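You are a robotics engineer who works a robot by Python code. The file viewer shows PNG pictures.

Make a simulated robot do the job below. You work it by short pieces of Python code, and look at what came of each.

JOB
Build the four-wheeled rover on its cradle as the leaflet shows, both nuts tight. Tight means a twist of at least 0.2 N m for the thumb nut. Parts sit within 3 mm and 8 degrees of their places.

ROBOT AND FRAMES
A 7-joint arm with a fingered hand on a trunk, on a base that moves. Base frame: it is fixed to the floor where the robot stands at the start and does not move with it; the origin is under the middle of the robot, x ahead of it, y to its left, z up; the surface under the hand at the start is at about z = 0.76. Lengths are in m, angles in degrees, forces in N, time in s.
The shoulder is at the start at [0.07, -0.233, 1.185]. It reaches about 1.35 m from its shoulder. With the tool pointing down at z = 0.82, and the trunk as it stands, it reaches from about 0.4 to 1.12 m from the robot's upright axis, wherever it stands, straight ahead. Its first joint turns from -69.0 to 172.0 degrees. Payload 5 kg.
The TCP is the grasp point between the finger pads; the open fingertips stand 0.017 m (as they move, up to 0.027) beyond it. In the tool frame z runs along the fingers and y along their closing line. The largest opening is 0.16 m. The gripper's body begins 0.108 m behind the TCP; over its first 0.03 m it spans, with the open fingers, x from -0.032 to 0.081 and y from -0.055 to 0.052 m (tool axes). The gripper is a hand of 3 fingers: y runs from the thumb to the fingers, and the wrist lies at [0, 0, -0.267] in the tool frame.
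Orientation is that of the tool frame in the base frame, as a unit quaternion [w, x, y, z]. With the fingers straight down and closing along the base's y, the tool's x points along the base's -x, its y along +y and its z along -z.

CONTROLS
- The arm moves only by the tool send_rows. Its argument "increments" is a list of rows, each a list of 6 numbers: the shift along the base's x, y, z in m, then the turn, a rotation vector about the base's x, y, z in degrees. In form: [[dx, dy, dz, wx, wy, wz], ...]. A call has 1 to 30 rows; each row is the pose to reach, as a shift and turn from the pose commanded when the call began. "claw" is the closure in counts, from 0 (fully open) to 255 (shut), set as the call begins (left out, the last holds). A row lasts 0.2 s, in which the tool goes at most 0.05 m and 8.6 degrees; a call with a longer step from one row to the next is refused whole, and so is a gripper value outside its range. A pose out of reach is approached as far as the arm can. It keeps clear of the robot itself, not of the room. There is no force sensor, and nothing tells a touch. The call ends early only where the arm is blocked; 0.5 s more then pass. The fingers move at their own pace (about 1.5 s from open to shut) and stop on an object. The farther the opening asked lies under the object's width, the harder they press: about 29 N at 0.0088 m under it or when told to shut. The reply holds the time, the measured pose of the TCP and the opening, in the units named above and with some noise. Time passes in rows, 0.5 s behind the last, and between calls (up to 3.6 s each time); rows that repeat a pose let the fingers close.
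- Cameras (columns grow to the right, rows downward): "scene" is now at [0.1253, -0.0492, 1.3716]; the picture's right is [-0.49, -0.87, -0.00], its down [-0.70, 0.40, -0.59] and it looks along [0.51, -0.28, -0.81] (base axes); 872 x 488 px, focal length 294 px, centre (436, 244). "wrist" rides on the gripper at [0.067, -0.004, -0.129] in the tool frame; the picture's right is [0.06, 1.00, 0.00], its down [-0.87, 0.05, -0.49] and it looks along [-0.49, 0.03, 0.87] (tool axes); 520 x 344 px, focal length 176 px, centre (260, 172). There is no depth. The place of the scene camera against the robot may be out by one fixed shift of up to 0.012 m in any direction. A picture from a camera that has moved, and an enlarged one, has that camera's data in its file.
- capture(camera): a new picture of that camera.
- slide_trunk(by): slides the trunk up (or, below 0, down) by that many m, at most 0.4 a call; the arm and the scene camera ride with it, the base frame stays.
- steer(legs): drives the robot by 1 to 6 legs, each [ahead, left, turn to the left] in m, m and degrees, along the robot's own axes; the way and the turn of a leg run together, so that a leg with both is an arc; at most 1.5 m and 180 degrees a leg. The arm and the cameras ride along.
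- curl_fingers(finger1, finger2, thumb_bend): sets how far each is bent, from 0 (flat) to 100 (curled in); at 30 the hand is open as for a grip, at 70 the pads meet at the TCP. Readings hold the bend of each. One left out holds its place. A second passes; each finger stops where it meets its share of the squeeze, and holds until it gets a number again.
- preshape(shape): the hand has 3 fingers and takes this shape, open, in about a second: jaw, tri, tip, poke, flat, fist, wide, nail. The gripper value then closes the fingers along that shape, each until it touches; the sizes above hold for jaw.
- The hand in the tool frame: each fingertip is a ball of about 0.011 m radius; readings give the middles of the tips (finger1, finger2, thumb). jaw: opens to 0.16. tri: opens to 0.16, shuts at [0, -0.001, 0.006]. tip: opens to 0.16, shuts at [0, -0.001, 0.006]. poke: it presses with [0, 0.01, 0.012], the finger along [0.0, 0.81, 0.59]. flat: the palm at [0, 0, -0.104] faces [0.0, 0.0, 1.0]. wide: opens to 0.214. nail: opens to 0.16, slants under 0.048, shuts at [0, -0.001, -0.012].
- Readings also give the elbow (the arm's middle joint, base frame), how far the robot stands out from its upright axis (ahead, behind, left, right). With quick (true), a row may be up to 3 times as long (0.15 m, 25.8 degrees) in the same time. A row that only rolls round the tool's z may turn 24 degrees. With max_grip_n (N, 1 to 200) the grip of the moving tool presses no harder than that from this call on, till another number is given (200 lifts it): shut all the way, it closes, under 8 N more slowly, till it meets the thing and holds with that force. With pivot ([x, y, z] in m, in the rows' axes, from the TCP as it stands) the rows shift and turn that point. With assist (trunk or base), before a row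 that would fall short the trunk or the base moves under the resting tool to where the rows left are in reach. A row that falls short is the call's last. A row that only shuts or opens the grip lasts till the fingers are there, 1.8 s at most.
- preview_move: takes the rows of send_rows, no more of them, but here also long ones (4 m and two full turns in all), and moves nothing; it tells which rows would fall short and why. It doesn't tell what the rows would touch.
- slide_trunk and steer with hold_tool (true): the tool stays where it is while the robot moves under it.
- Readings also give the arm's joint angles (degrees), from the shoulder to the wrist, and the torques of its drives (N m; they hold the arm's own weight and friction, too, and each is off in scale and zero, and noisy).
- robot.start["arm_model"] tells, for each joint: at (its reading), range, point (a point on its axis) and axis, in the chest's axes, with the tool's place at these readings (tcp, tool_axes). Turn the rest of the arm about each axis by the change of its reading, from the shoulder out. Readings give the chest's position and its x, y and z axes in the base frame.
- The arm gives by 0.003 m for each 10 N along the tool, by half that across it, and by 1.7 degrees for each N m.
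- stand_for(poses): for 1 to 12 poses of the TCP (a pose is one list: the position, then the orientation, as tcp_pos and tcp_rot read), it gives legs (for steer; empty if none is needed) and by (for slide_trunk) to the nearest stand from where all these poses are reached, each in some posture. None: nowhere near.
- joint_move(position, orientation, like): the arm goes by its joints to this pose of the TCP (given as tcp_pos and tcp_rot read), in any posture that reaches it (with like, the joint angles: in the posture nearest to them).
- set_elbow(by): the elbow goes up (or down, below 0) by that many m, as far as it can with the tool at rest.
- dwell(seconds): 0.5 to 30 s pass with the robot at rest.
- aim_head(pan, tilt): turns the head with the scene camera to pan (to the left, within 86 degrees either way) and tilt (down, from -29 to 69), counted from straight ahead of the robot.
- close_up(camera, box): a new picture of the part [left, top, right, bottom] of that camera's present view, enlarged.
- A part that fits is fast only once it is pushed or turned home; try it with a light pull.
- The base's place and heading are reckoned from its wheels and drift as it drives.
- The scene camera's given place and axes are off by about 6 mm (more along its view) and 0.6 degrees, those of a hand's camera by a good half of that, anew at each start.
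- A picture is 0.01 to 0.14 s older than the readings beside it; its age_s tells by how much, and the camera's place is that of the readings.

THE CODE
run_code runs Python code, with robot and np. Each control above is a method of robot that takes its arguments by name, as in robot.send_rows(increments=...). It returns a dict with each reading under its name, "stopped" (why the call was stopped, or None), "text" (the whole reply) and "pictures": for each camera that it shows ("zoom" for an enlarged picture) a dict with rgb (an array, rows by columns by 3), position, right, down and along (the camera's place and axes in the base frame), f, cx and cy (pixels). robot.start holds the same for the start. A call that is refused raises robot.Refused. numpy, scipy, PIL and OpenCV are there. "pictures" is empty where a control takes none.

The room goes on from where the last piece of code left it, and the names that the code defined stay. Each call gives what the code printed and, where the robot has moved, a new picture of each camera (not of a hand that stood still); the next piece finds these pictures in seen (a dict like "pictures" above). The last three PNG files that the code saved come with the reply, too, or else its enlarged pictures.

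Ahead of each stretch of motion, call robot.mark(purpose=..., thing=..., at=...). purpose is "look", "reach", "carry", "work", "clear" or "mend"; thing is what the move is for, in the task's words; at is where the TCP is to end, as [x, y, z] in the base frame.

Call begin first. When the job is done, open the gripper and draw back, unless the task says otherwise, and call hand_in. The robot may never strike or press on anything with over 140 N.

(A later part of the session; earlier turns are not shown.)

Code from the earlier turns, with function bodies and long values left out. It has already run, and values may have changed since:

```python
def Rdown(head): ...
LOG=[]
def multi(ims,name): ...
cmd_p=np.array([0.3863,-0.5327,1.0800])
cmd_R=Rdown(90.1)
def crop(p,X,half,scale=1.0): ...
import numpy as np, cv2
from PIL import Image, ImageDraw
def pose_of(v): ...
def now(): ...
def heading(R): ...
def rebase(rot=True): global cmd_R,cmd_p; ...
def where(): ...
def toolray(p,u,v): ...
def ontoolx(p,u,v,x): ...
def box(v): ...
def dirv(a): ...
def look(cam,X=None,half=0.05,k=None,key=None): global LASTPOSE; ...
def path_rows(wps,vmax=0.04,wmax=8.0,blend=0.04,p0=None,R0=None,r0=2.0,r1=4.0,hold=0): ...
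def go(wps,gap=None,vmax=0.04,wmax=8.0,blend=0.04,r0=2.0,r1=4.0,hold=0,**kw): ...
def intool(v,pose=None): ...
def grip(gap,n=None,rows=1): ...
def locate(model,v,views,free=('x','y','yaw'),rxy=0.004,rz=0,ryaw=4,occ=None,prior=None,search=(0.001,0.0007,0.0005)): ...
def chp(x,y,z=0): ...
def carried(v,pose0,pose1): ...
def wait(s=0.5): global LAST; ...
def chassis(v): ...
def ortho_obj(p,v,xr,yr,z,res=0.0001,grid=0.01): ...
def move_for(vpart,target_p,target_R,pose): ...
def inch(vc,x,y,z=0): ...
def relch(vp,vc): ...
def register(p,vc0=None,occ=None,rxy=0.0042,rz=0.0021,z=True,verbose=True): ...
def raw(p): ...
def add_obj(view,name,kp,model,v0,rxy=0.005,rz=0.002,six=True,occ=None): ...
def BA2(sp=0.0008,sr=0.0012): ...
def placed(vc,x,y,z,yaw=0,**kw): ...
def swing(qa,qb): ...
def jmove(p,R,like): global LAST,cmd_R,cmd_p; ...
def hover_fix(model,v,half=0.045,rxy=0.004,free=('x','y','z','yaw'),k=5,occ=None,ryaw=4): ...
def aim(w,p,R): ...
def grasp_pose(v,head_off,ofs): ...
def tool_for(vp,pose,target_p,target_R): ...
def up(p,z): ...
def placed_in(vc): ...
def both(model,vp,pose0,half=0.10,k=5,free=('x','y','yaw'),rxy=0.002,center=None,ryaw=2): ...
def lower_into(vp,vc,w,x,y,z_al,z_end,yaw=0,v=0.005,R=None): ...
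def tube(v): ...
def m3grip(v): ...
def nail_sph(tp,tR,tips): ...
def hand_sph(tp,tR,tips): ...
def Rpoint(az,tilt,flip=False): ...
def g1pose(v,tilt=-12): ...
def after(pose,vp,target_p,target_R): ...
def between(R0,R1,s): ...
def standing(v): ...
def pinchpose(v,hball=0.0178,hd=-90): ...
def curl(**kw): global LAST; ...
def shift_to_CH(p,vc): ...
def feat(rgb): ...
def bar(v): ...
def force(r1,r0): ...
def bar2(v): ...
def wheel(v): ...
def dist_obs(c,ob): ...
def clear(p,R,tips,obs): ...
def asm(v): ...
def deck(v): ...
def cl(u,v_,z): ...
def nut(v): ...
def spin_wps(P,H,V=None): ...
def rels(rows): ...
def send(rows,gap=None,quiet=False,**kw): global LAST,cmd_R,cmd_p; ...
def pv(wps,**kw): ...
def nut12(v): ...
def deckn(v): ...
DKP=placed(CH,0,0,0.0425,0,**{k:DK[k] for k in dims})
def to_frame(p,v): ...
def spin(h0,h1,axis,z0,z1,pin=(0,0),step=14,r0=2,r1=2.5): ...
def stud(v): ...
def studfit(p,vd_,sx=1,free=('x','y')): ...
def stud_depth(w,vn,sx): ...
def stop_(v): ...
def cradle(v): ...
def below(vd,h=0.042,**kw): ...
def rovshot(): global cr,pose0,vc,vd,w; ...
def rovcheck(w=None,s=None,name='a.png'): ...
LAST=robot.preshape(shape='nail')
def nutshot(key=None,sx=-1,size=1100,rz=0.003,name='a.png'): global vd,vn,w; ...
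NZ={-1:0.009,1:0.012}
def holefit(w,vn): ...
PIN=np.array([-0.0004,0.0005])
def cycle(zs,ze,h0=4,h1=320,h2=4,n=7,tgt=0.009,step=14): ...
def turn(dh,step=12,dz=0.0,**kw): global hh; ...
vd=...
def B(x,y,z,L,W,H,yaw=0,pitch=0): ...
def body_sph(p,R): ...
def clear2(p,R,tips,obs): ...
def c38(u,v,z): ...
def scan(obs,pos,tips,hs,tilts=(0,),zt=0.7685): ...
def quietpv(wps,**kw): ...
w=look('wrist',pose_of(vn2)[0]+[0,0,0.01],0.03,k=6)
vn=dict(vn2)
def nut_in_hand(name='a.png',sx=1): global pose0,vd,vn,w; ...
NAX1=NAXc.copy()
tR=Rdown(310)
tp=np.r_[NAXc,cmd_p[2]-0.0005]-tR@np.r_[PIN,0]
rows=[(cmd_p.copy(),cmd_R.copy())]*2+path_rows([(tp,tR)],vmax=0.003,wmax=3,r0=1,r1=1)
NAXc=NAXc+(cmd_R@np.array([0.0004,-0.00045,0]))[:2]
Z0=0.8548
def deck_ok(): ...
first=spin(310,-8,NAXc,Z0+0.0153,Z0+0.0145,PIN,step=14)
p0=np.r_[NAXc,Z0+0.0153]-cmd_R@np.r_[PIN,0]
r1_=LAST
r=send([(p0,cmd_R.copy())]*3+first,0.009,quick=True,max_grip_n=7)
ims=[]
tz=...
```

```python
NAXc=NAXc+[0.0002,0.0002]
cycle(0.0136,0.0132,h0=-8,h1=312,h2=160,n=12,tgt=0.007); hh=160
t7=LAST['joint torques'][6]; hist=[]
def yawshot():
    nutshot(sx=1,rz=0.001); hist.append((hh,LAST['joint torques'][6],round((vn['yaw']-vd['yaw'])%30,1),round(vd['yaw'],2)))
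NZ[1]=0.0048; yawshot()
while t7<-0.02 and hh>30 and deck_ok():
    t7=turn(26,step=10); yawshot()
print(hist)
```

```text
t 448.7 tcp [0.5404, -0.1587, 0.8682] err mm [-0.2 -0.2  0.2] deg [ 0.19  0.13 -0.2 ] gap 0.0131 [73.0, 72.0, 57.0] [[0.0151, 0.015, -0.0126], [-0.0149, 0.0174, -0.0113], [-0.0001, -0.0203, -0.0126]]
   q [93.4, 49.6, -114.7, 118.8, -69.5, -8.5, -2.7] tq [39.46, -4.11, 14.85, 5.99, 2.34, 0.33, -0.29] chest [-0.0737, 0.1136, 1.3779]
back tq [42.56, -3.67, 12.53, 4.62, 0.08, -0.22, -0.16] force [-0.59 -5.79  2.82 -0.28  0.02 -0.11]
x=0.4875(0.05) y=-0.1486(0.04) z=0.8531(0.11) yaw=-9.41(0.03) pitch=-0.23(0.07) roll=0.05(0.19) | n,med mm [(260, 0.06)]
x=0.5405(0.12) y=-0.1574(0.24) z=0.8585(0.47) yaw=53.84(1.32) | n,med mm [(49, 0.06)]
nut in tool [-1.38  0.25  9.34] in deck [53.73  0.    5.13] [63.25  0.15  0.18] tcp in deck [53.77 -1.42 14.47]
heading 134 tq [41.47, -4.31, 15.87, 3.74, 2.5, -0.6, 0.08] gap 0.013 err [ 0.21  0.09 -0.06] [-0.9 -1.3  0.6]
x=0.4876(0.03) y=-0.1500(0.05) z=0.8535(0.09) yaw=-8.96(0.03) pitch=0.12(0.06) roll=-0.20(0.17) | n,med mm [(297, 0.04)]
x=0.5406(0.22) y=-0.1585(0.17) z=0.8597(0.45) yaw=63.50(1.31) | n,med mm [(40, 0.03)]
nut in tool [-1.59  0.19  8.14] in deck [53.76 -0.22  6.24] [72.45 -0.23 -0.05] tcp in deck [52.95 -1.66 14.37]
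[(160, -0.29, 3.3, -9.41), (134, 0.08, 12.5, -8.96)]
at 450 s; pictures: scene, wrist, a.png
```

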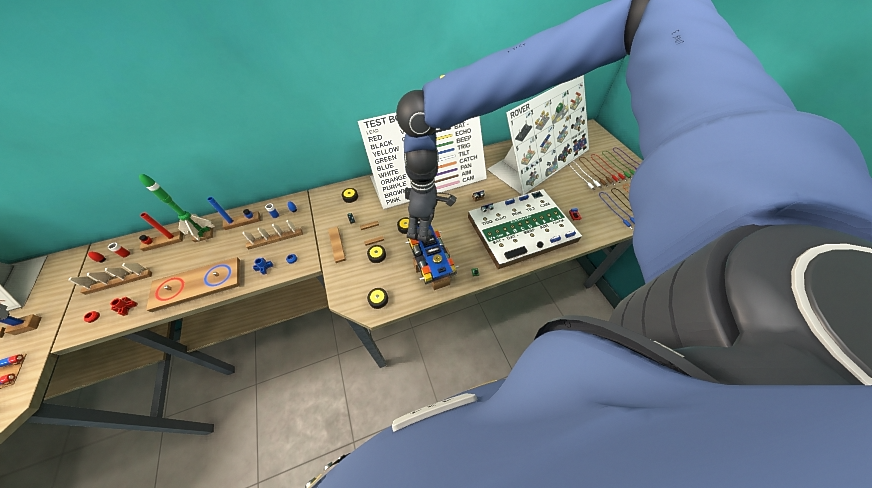

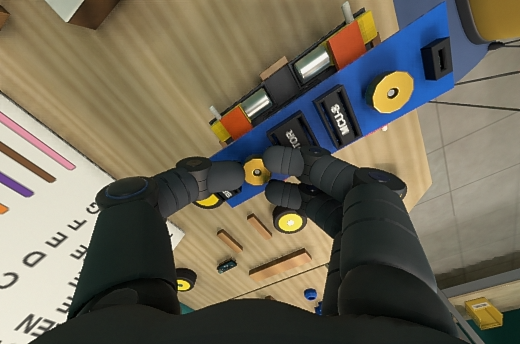

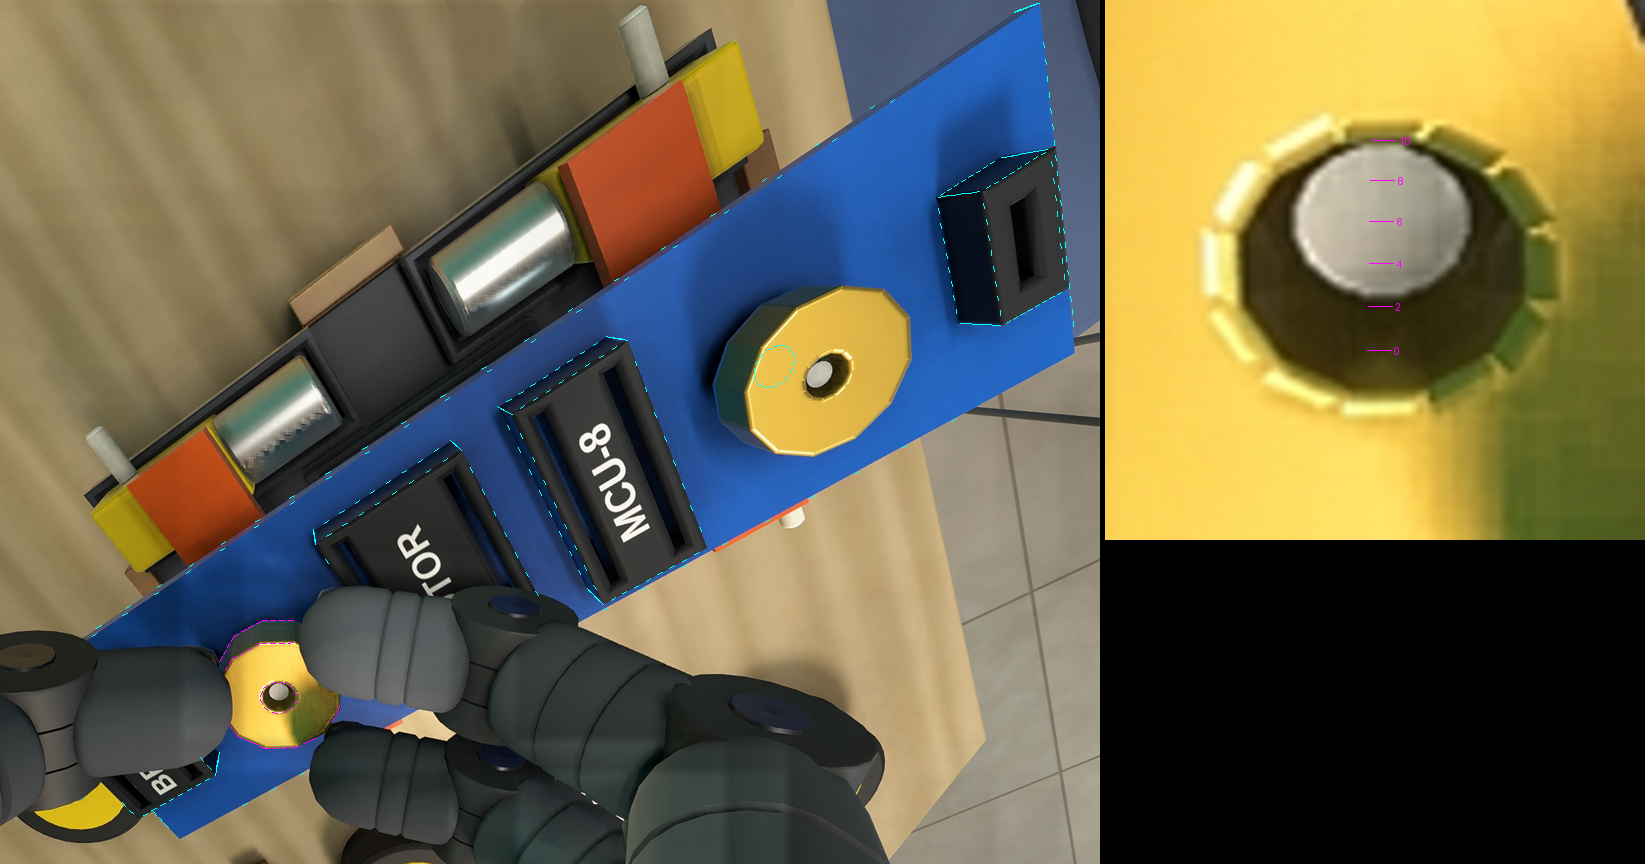

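```python
c=robot.capture(camera='wrist'); print([k for k in c.keys()])
print(c['text'][:600])
base=[r_['joint torques'][6] for r_ in LOG if 'joint torques' in r_ and r_['clock']<371]
print(np.mean(base),np.std(base),len(base))
Image.new('RGB',(8,8)).save('a.png')
```

```text
['stopped', 'text', 'taken', 'pictures']
taken
-0.1465068493150685 0.05354031211694636 146
at 450 s; pictures: a.png
```

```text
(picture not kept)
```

```python
def avg7(n=4):
    global LAST
    T=[LAST['joint torques']]
    for i in range(n):
        LAST=robot.dwell(seconds=0.5); LOG.append(LAST); T.append(LAST['joint torques'])
    T=np.array(T); print('q7',T[:,6],'twist',round(T[:,6].mean()+0.147,3),'mean',T.mean(0).round(2)); return T[:,6].mean()+0.147
avg7(4)
Image.new('RGB',(8,8)).save('a.png')
```

```text
q7 [0.08 0.06 0.1  0.11 0.12] twist 0.241 mean [41.65 -4.25 15.72  3.96  2.4  -0.71  0.09]
at 452 s; pictures: scene, wrist, a.png
```

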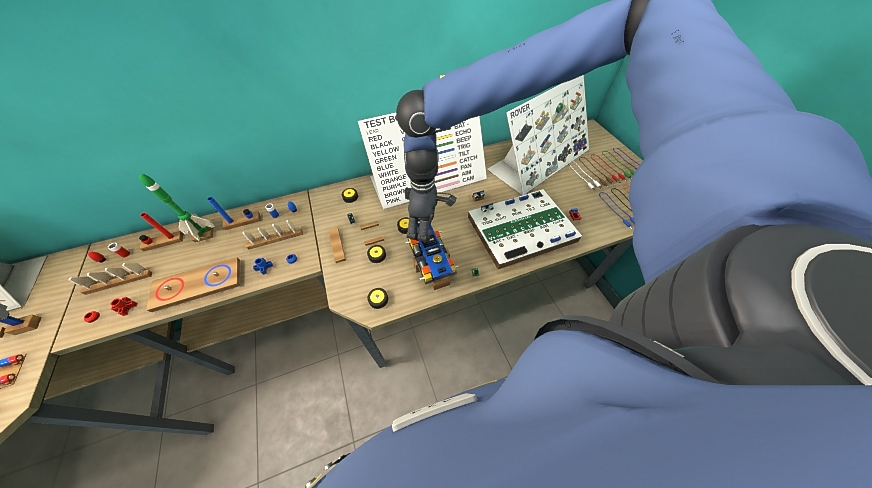

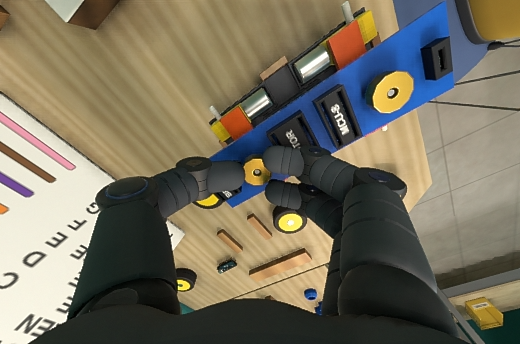

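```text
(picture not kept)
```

```python
PIN=np.array([-0.0014,0.0003])
tp=np.r_[NAXc,cmd_p[2]]-cmd_R@np.r_[PIN,0]
r=send([(tp,cmd_R.copy())]*2,0.003,max_grip_n=18)
t7=turn(10,step=4); avg7(2); yawshot(); print(hist)
c=crop(w,pose_of(vn)[0]+[0,0,0.014],(190,150),3); Image.fromarray(c['rgb']).save('b.png')
```

```text
t 452.8 tcp [0.5393, -0.16, 0.8686] err mm [-0.1 -0.8  0.6] deg [ 0.21  0.09 -0.06] gap 0.0129 [73.0, 71.0, 57.0] [[0.0152, 0.0139, -0.0122], [-0.015, 0.0181, -0.0114], [-0.0001, -0.0203, -0.0126]]
   q [94.3, 49.7, -115.4, 119.2, -69.1, -8.4, 23.5] tq [40.23, -3.53, 14.85, 5.58, 2.07, 0.12, 0.11] chest [-0.0734, 0.1129, 1.374]
heading 124 tq [40.95, -2.83, 15.47, 4.38, 1.45, -0.45, 0.02] gap 0.0125 err [0.04 0.25 0.08] [-0.1 -0.8  0.7]
q7 [0.02 0.1  0.13] twist 0.23 mean [41.18 -2.44 15.09  4.24  1.63 -0.49  0.08]
x=0.4870(0.03) y=-0.1484(0.04) z=0.8531(0.08) yaw=-8.97(0.03) pitch=-0.15(0.05) roll=-0.11(0.18) | n,med mm [(271, 0.04)]
x=0.5400(0.24) y=-0.1569(0.14) z=0.8594(0.47) yaw=55.63(1.32) | n,med mm [(40, 0.04)]
nut in tool [-1.92  0.15  8.27] in deck [53.73 -0.15  6.14] [64.61 -0.03  0.18] tcp in deck [52.47 -1.58 14.42]
[(160, -0.29, 3.3, -9.41), (134, 0.08, 12.5, -8.96), (124, 0.13, 4.6, -8.97)]
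at 455 s; pictures: scene, wrist, a.png, b.png
```

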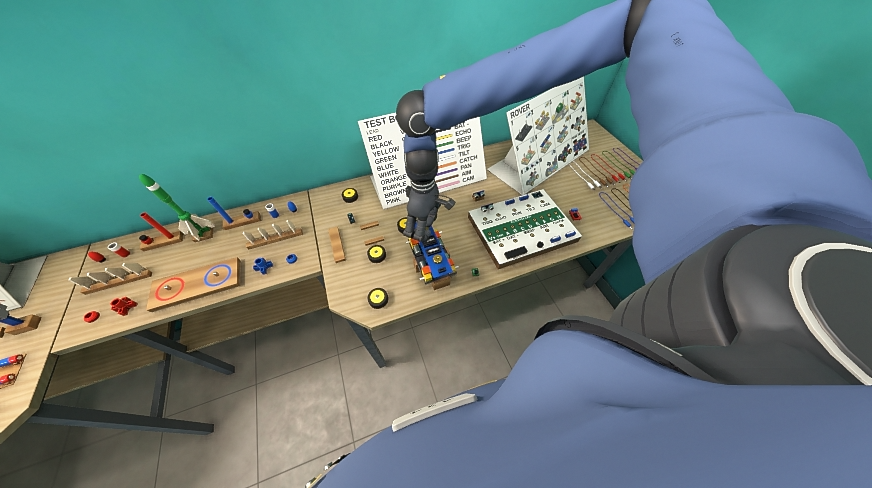

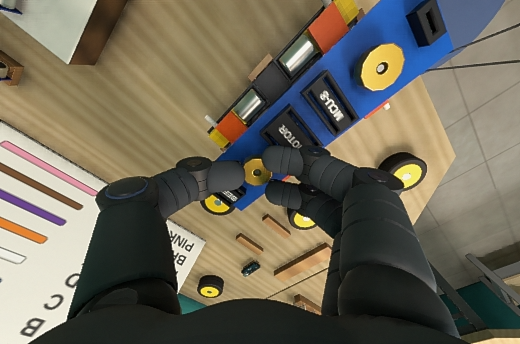

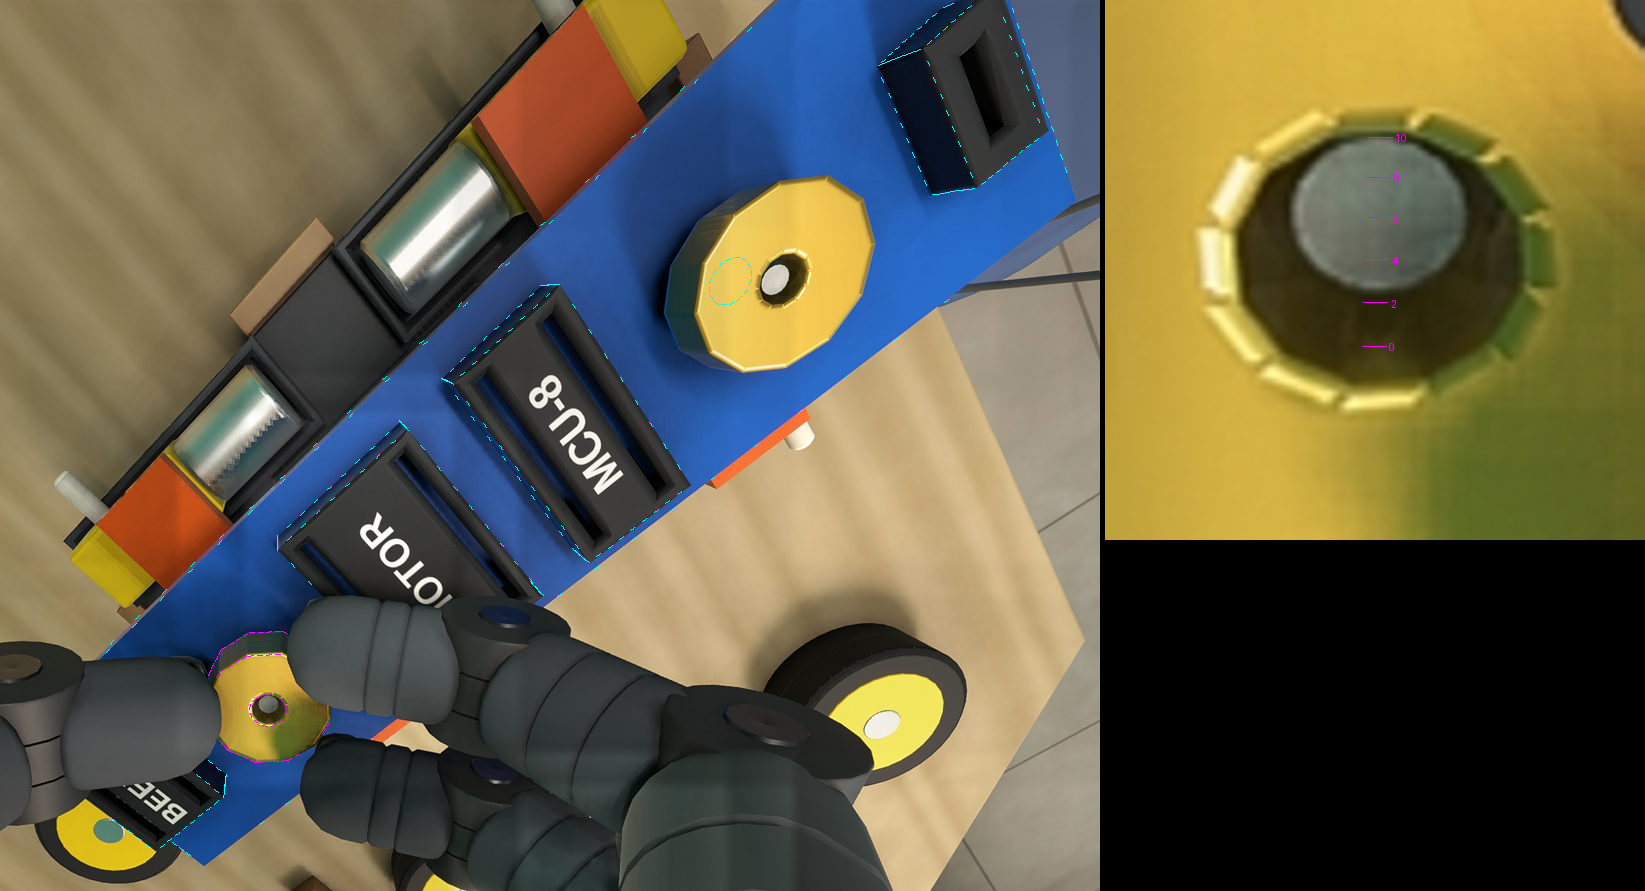

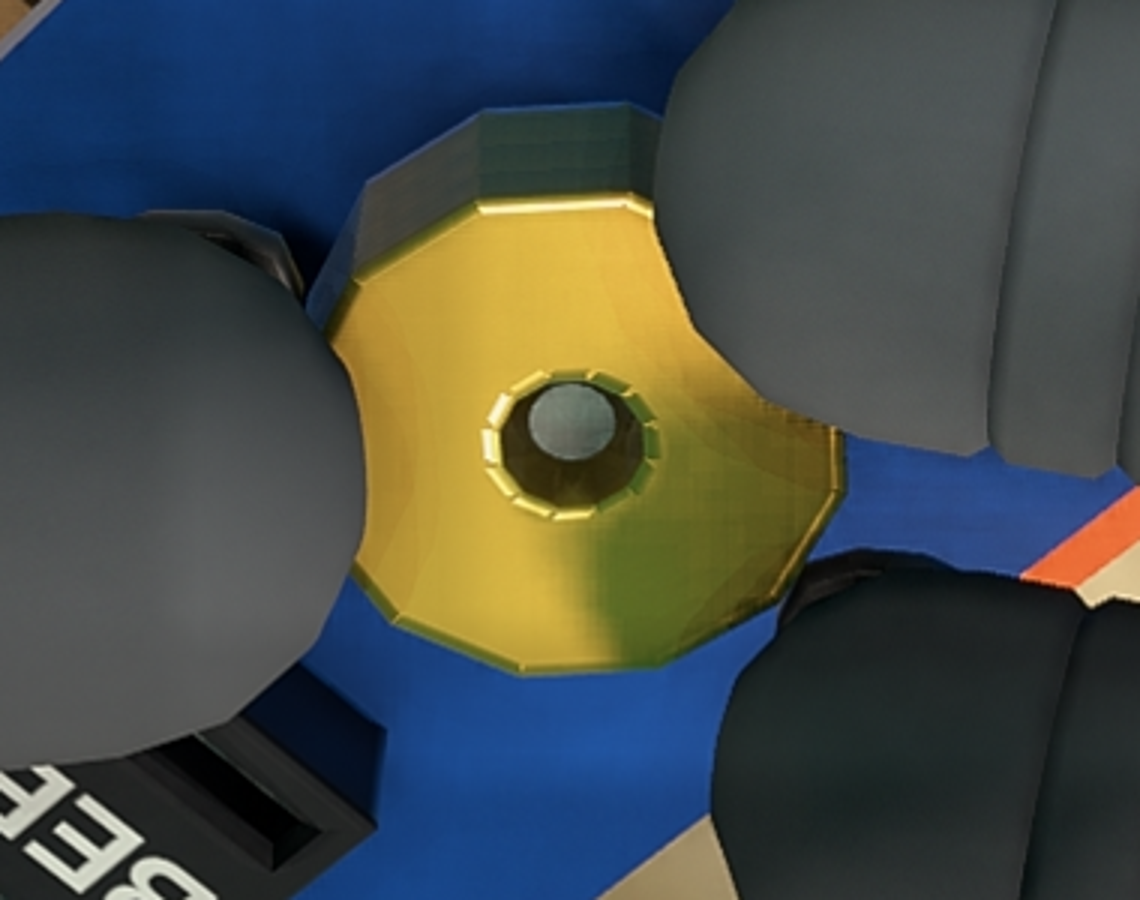

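```python
for i in range(2):
    t7=turn(19,step=6); tw=avg7(1); yawshot()
    if not deck_ok() or tw>0.42: break
print(hist)
c=crop(w,pose_of(vn)[0]+[0,0,0.014],(190,150),3); Image.fromarray(c['rgb']).save('b.png')
```

```text
heading 105 tq [43.06, -2.62, 16.84, 4.37, 1.79, -1.02, -0.17] gap 0.0115 err [0.1  0.13 0.06] [-0.7 -1.2 -0.8]
q7 [-0.17 -0.03] twist 0.047 mean [43.09 -2.55 16.62  4.39  1.76 -0.94 -0.1 ]
x=0.4868(0.04) y=-0.1497(0.05) z=0.8535(0.16) yaw=-9.03(0.04) pitch=-0.05(0.10) roll=-1.23(0.33) | n,med mm [(232, 0.06)]
x=0.5402(0.32) y=-0.1581(0.10) z=0.8592(0.56) yaw=53.59(1.63) | n,med mm [(37, 0.06)]
nut in tool [-3.4   0.18  8.47] in deck [54.11 -0.09  5.6 ] [62.62 -1.07  0.61] tcp in deck [51.11 -1.83 14.04]
heading 86 tq [43.09, -1.93, 16.18, 2.47, 2.04, -1.64, 0.19] gap 0.0107 err [-0.01 -0.23  0.22] [-0.8 -0.9  0.5]
q7 [0.19 0.19] twist 0.337 mean [43.12 -2.26 16.27  2.13  2.03 -1.76  0.19]
x=0.4879(0.04) y=-0.1486(0.04) z=0.8552(0.15) yaw=-8.95(0.03) pitch=0.31(0.10) roll=-1.27(0.28) | n,med mm [(197, 0.04)]
x=0.5410(0.46) y=-0.1567(0.10) z=0.8610(0.71) yaw=47.28(1.82) | n,med mm [(30, 0.04)]
nut in tool [-3.24  1.12  7.58] in deck [53.71  0.12  6.04] [56.22 -1.23  0.44] tcp in deck [50.5  -1.47 13.55]
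[(160, -0.29, 3.3, -9.41), (134, 0.08, 12.5, -8.96), (124, 0.13, 4.6, -8.97), (105, -0.03, 2.6, -9.03), (86, 0.19, 26.2, -8.95)]
at 459 s; pictures: scene, wrist, a.png, b.png
```

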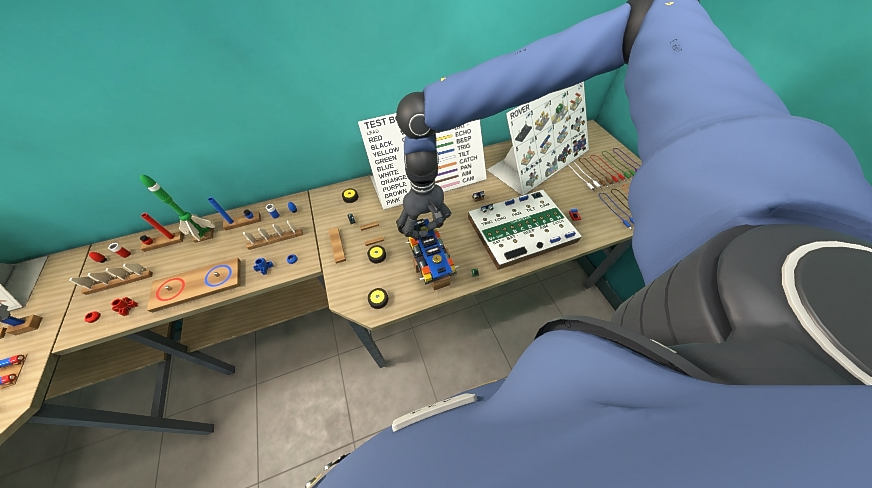

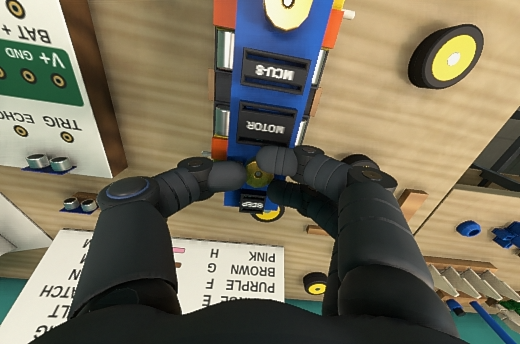

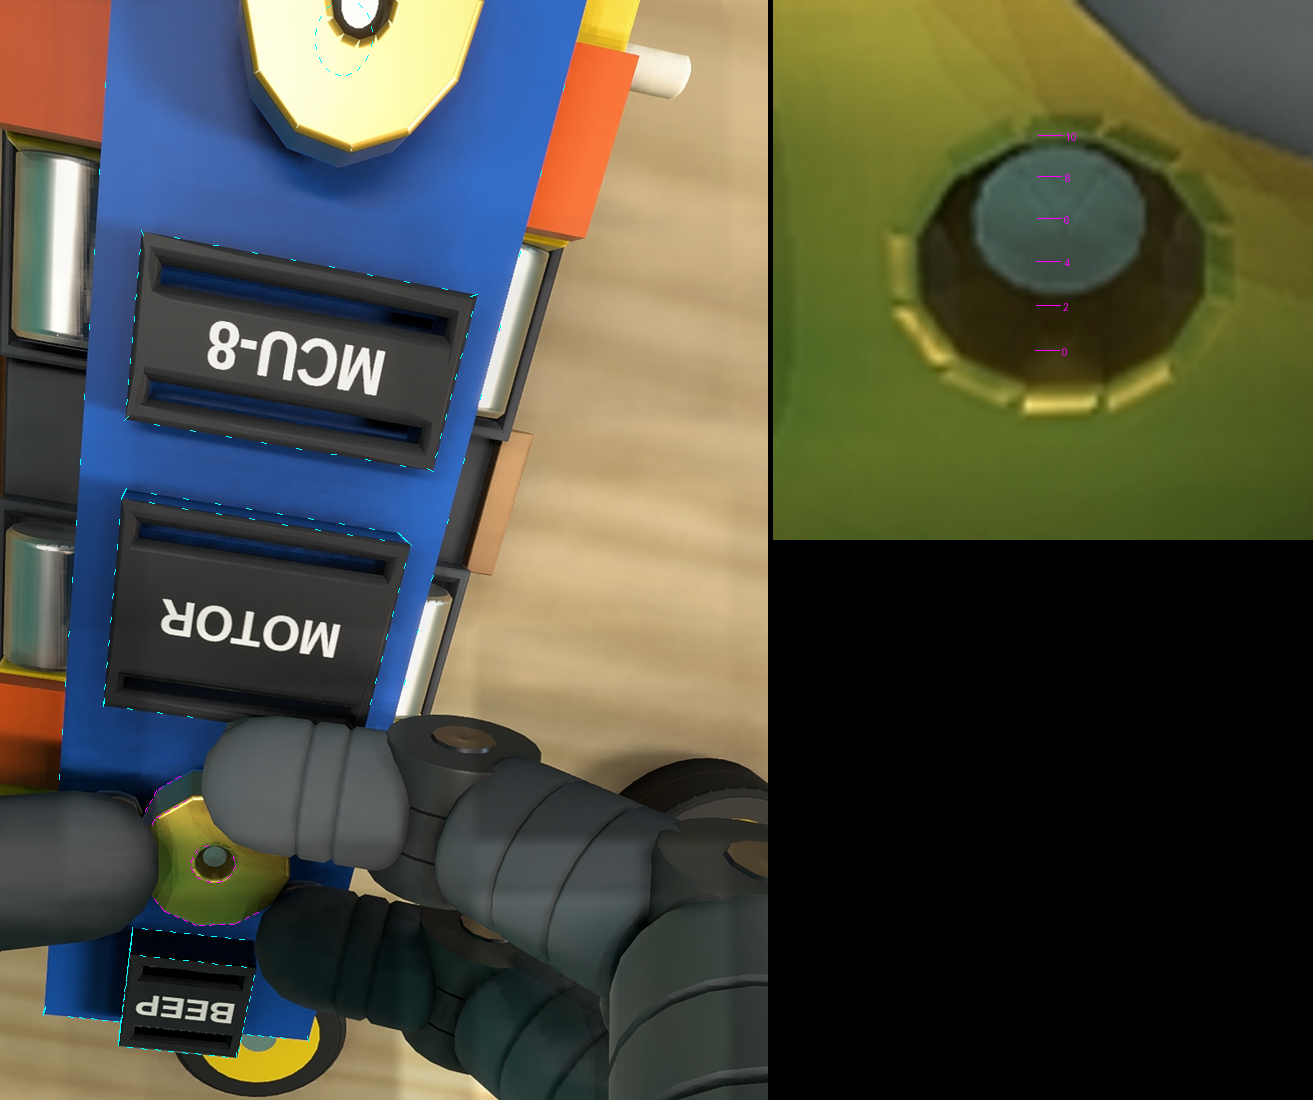

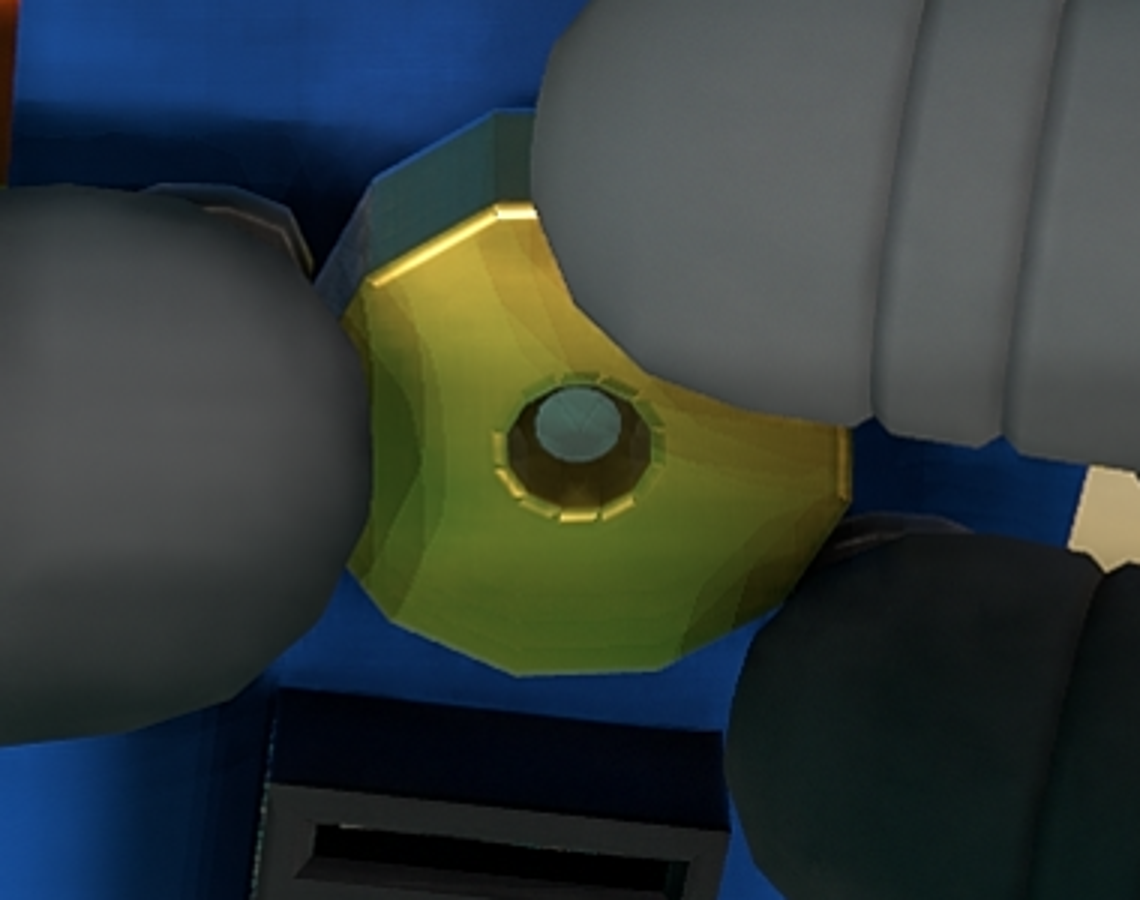

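```python
NUT2_YAW=26.2; NAX2=NAXc.copy(); Z02=Z0
robot.mark(purpose='clear',thing='second thumb nut',at=[float(x) for x in up(cmd_p,0.885)])
r=send([(cmd_p+[0,0,0.0005],cmd_R.copy()),(cmd_p+[0,0,0.0015],cmd_R.copy())],0.029)
NAXc=NAX1.copy(); tR=Rdown(106); tp=np.r_[NAXc,0.879]-tR@np.r_[PIN,0]
robot.mark(purpose='reach',thing='first thumb nut',at=[float(x) for x in up(tp,0.868)])
r=go([(up(cmd_p,0.887),cmd_R,0.01),(up(tp,0.887),tR),(tp,tR,0.008)],vmax=0.03,blend=0.012,r0=1,r1=3)
vn=dict(vn,x=NAXc[0],y=NAXc[1],z=0.858); NZ[-1]=0.0048
nutshot(sx=-1,rz=0.001)
```

```text
t 460.1 tcp [0.5394, -0.1575, 0.8687] err mm [ 0.6  0.7 -0.8] deg [ 0.11 -0.12 -0.01] gap 0.0304 [68.0, 68.0, 53.0] [[0.0151, 0.025, -0.0128], [-0.0157, 0.0253, -0.0106], [0.0002, -0.0276, -0.0137]]
   q [91.9, 50.1, -112.3, 119.2, -71.1, -9.4, 71.3] tq [41.17, -1.17, 13.5, 5.39, 0.05, -0.2, -0.11] chest [-0.0748, 0.115, 1.3755]
t 462.3 tcp [0.4308, -0.1431, 0.8795] err mm [-0.9 -0.1  0.5] deg [ 0.24 -0.08 -0.13] gap 0.0303 [68.0, 68.0, 53.0] [[0.0151, 0.025, -0.0128], [-0.0157, 0.0253, -0.0106], [0.0002, -0.0276, -0.0137]]
   q [91.9, 52.6, -113.6, 133.1, -72.6, -14.4, 62.3] tq [35.36, -0.92, 11.68, 6.43, 0.16, -0.25, -0.09] chest [-0.0729, 0.1147, 1.3736]
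x=0.4871(0.06) y=-0.1498(0.05) z=0.8545(0.11) yaw=-9.60(0.04) pitch=-0.14(0.06) roll=-0.67(0.26) | n,med mm [(286, 0.13)]
x=0.4334(0.20) y=-0.1418(0.09) z=0.8608(0.41) yaw=58.26(1.18) | n,med mm [(70, 0.09)]
nut in tool [-1.49  0.63 18.77] in deck [-54.33  -1.14   6.47] [67.86 -0.57  0.38] tcp in deck [-55.42  -2.68  25.22]
at 462 s; pictures: scene, wrist, a.png
```

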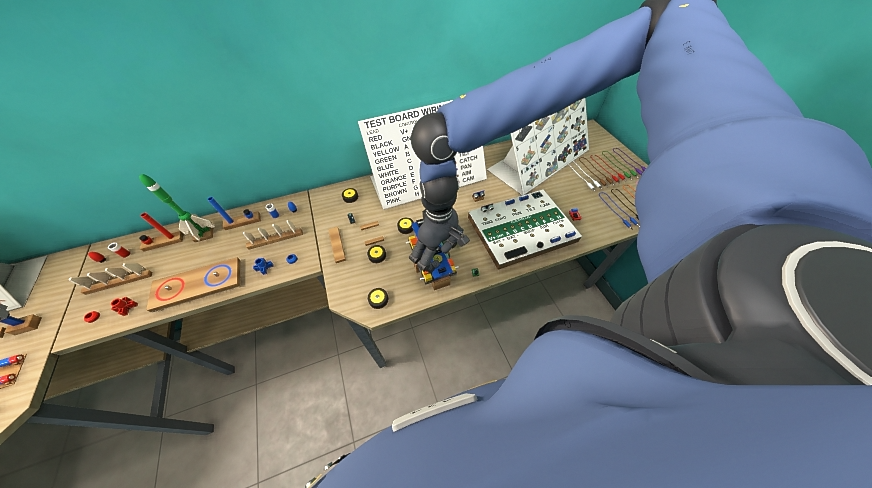

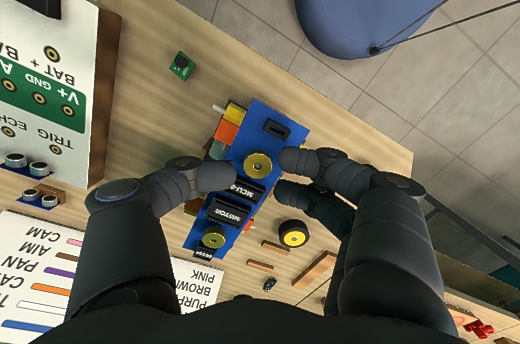

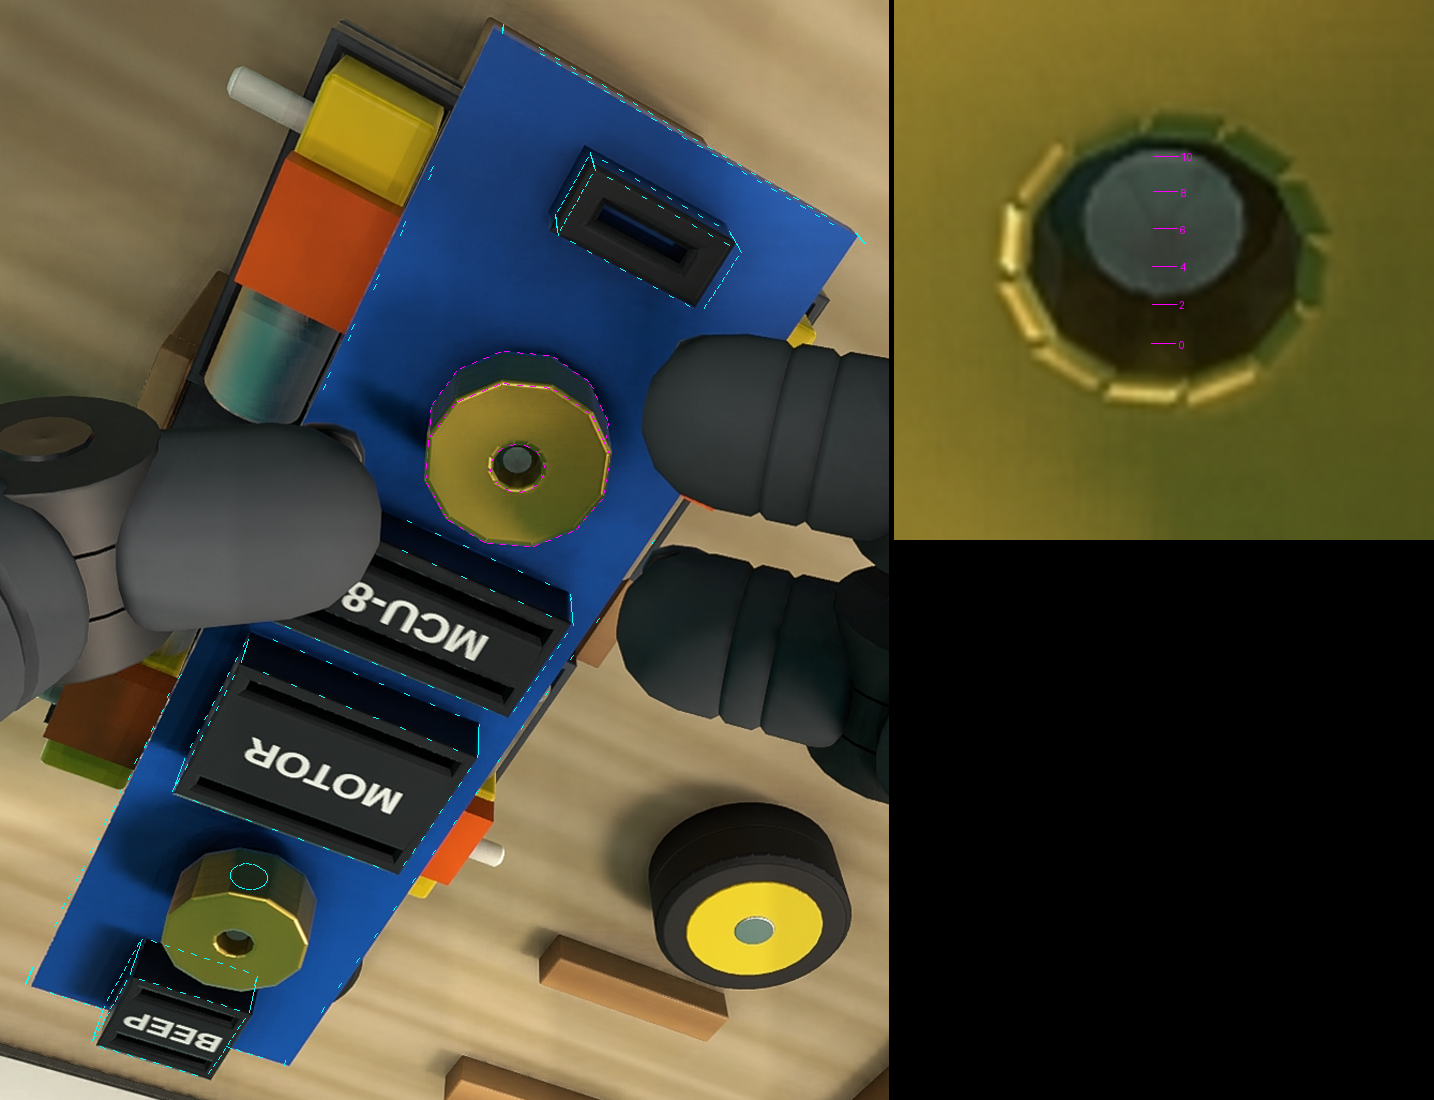

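```python
import inspect
print(cmd_p, heading(cmd_R) if callable(heading) else heading)
```

```text
[ 0.4317 -0.143   0.879 ] 106.0
at 462 s; pictures: none, as the robot has not moved
```

```python
nutshot(sx=-1)
print(LAST['text'])
print(NAXc,PIN,Z0,hh)
```

```text
x=0.4871(0.06) y=-0.1498(0.05) z=0.8545(0.11) yaw=-9.56(0.04) pitch=-0.14(0.06) roll=-0.69(0.26) | n,med mm [(291, 0.13)]
x=0.4333(0.20) y=-0.1419(0.09) z=0.8610(0.41) yaw=58.13(1.21) | n,med mm [(68, 0.09)]
nut in tool [-1.37  0.57 18.58] in deck [-54.39  -1.19   6.66] [67.69 -0.58  0.39] tcp in deck [-55.4   -2.63  25.21]
clock: 462.3
tcp_pos: [0.4308, -0.1431, 0.8795]
tcp_rot: [0.001, -0.138, 0.99, 0.002]
finger_gap: 0.0303
shape: nail
bend: [68.0, 68.0, 53.0]
fingertips: [[0.0151, 0.025, -0.0128], [-0.0157, 0.0253, -0.0106], [0.0002, -0.0276, -0.0137]]
joint angles: [91.9, 52.6, -113.6, 133.1, -72.6, -14.4, 62.3]
joint torques: [35.36, -0.92, 11.68, 6.43, 0.16, -0.25, -0.09]
elbow: [0.3573, -0.5424, 1.371]
joints allow a turn about the tool's z of: [110.0, -230.0]
trunk travel left (down, up): [-0.767, 0.173]
robot x, y, heading: [-0.0789, 0.1204, 0.1]
stands out: [0.601, 0.28, 0.28, 0.756]
chest position: [-0.0729, 0.1147, 1.3736]
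chest axes: [[1.0, -0.0011, -0.0036], [0.0011, 1.0, 0.0046], [0.0036, -0.0046, 1.0]]
head pan, tilt: [-29.4, 53.9]
[ 0.433  -0.1423] [-0.0014  0.0003] 0.8548 86
at 462 s; pictures: a.png
```

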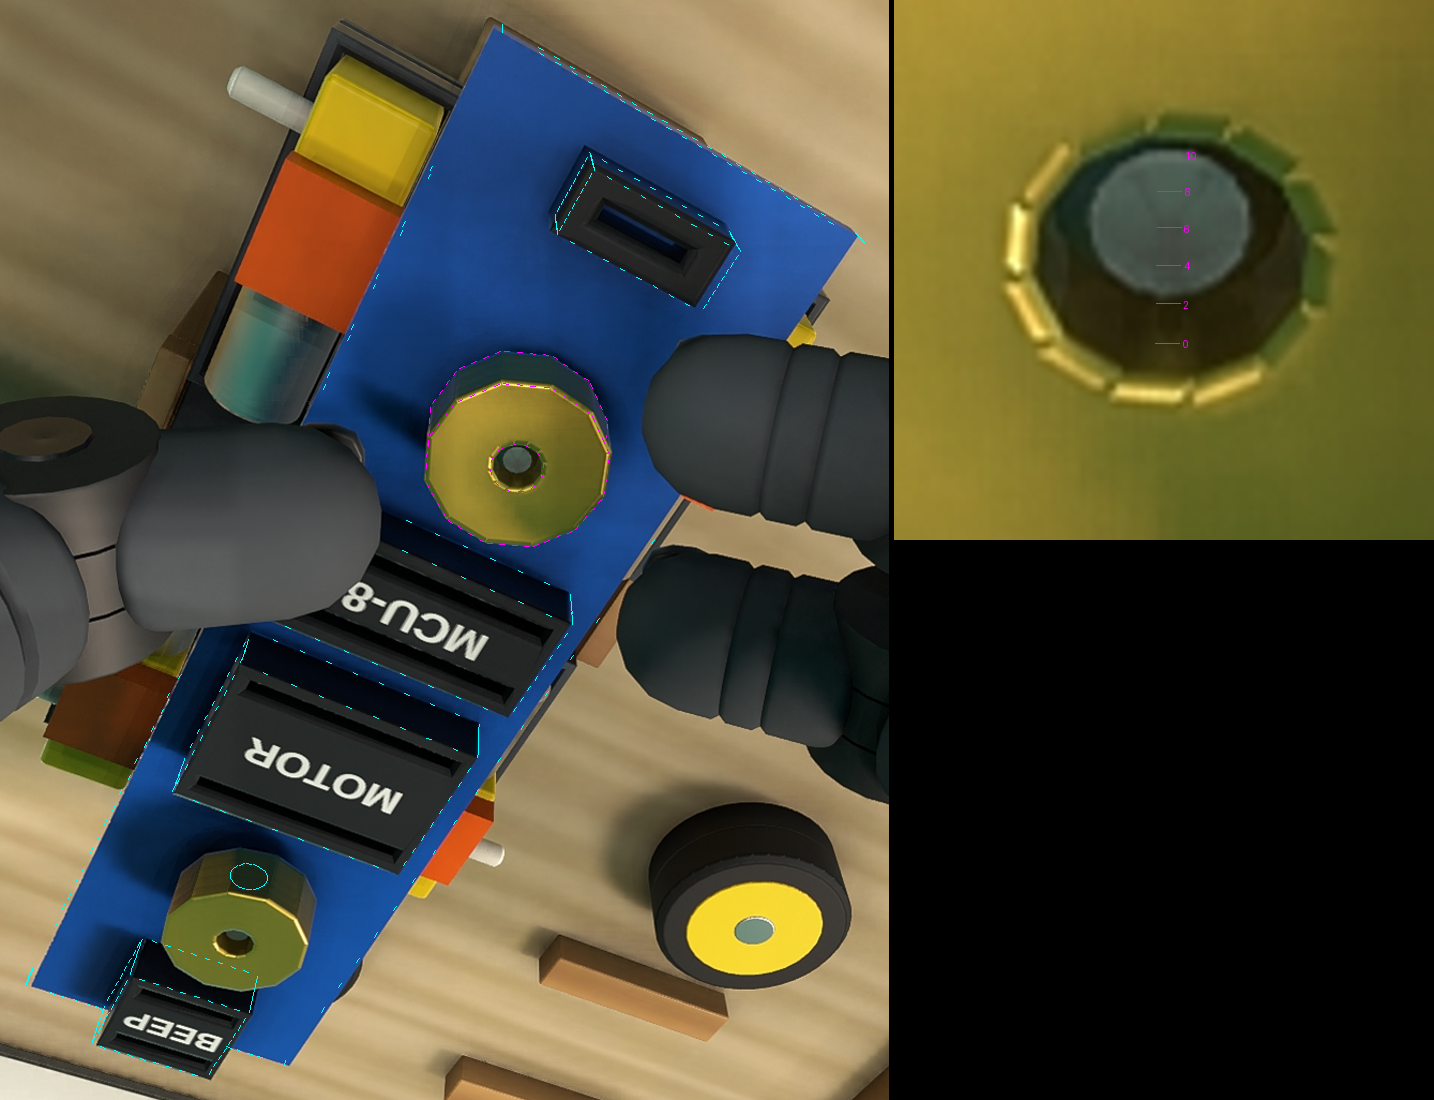

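```python
p=np.array([cmd_p[0],cmd_p[1],0.8682])
robot.mark(purpose='reach',thing='near thumb nut',at=p.tolist())
go([(p,Rdown(106),0.01)],r0=1,r1=1.5,quiet=True)
robot.mark(purpose='work',thing='near thumb nut',at=p.tolist())
r=grip(0.003,20,rows=2)
hh=106
nutshot(sx=-1)
```

```text
t 465.3 tcp [0.4316, -0.1427, 0.8678] err mm [-0.1  0.3 -0.4] deg [ 0.23  0.03 -0.13] gap 0.0128 [73.0, 72.0, 57.0] [[0.015, 0.0141, -0.0124], [-0.0145, 0.0184, -0.0115], [-0.0008, -0.0205, -0.0134]]
   q [90.8, 52.4, -113.8, 132.3, -72.1, -15.2, 61.5] tq [36.21, -0.49, 11.71, 6.14, 0.19, -0.76, -0.16] chest [-0.0731, 0.1149, 1.3737]
x=0.4860(0.05) y=-0.1502(0.04) z=0.8544(0.10) yaw=-9.35(0.02) pitch=0.06(0.06) roll=-0.32(0.22) | n,med mm [(308, 0.11)]
x=0.4326(0.27) y=-0.1425(0.09) z=0.8601(0.48) yaw=59.22(1.40) | n,med mm [(50, 0.08)]
nut in tool [-1.79 -0.01  8.47] in deck [-54.01  -1.12   5.58] [68.57 -0.32  0.07] tcp in deck [-55.65  -1.94  14.04]
at 465 s; pictures: scene, wrist, a.png
```

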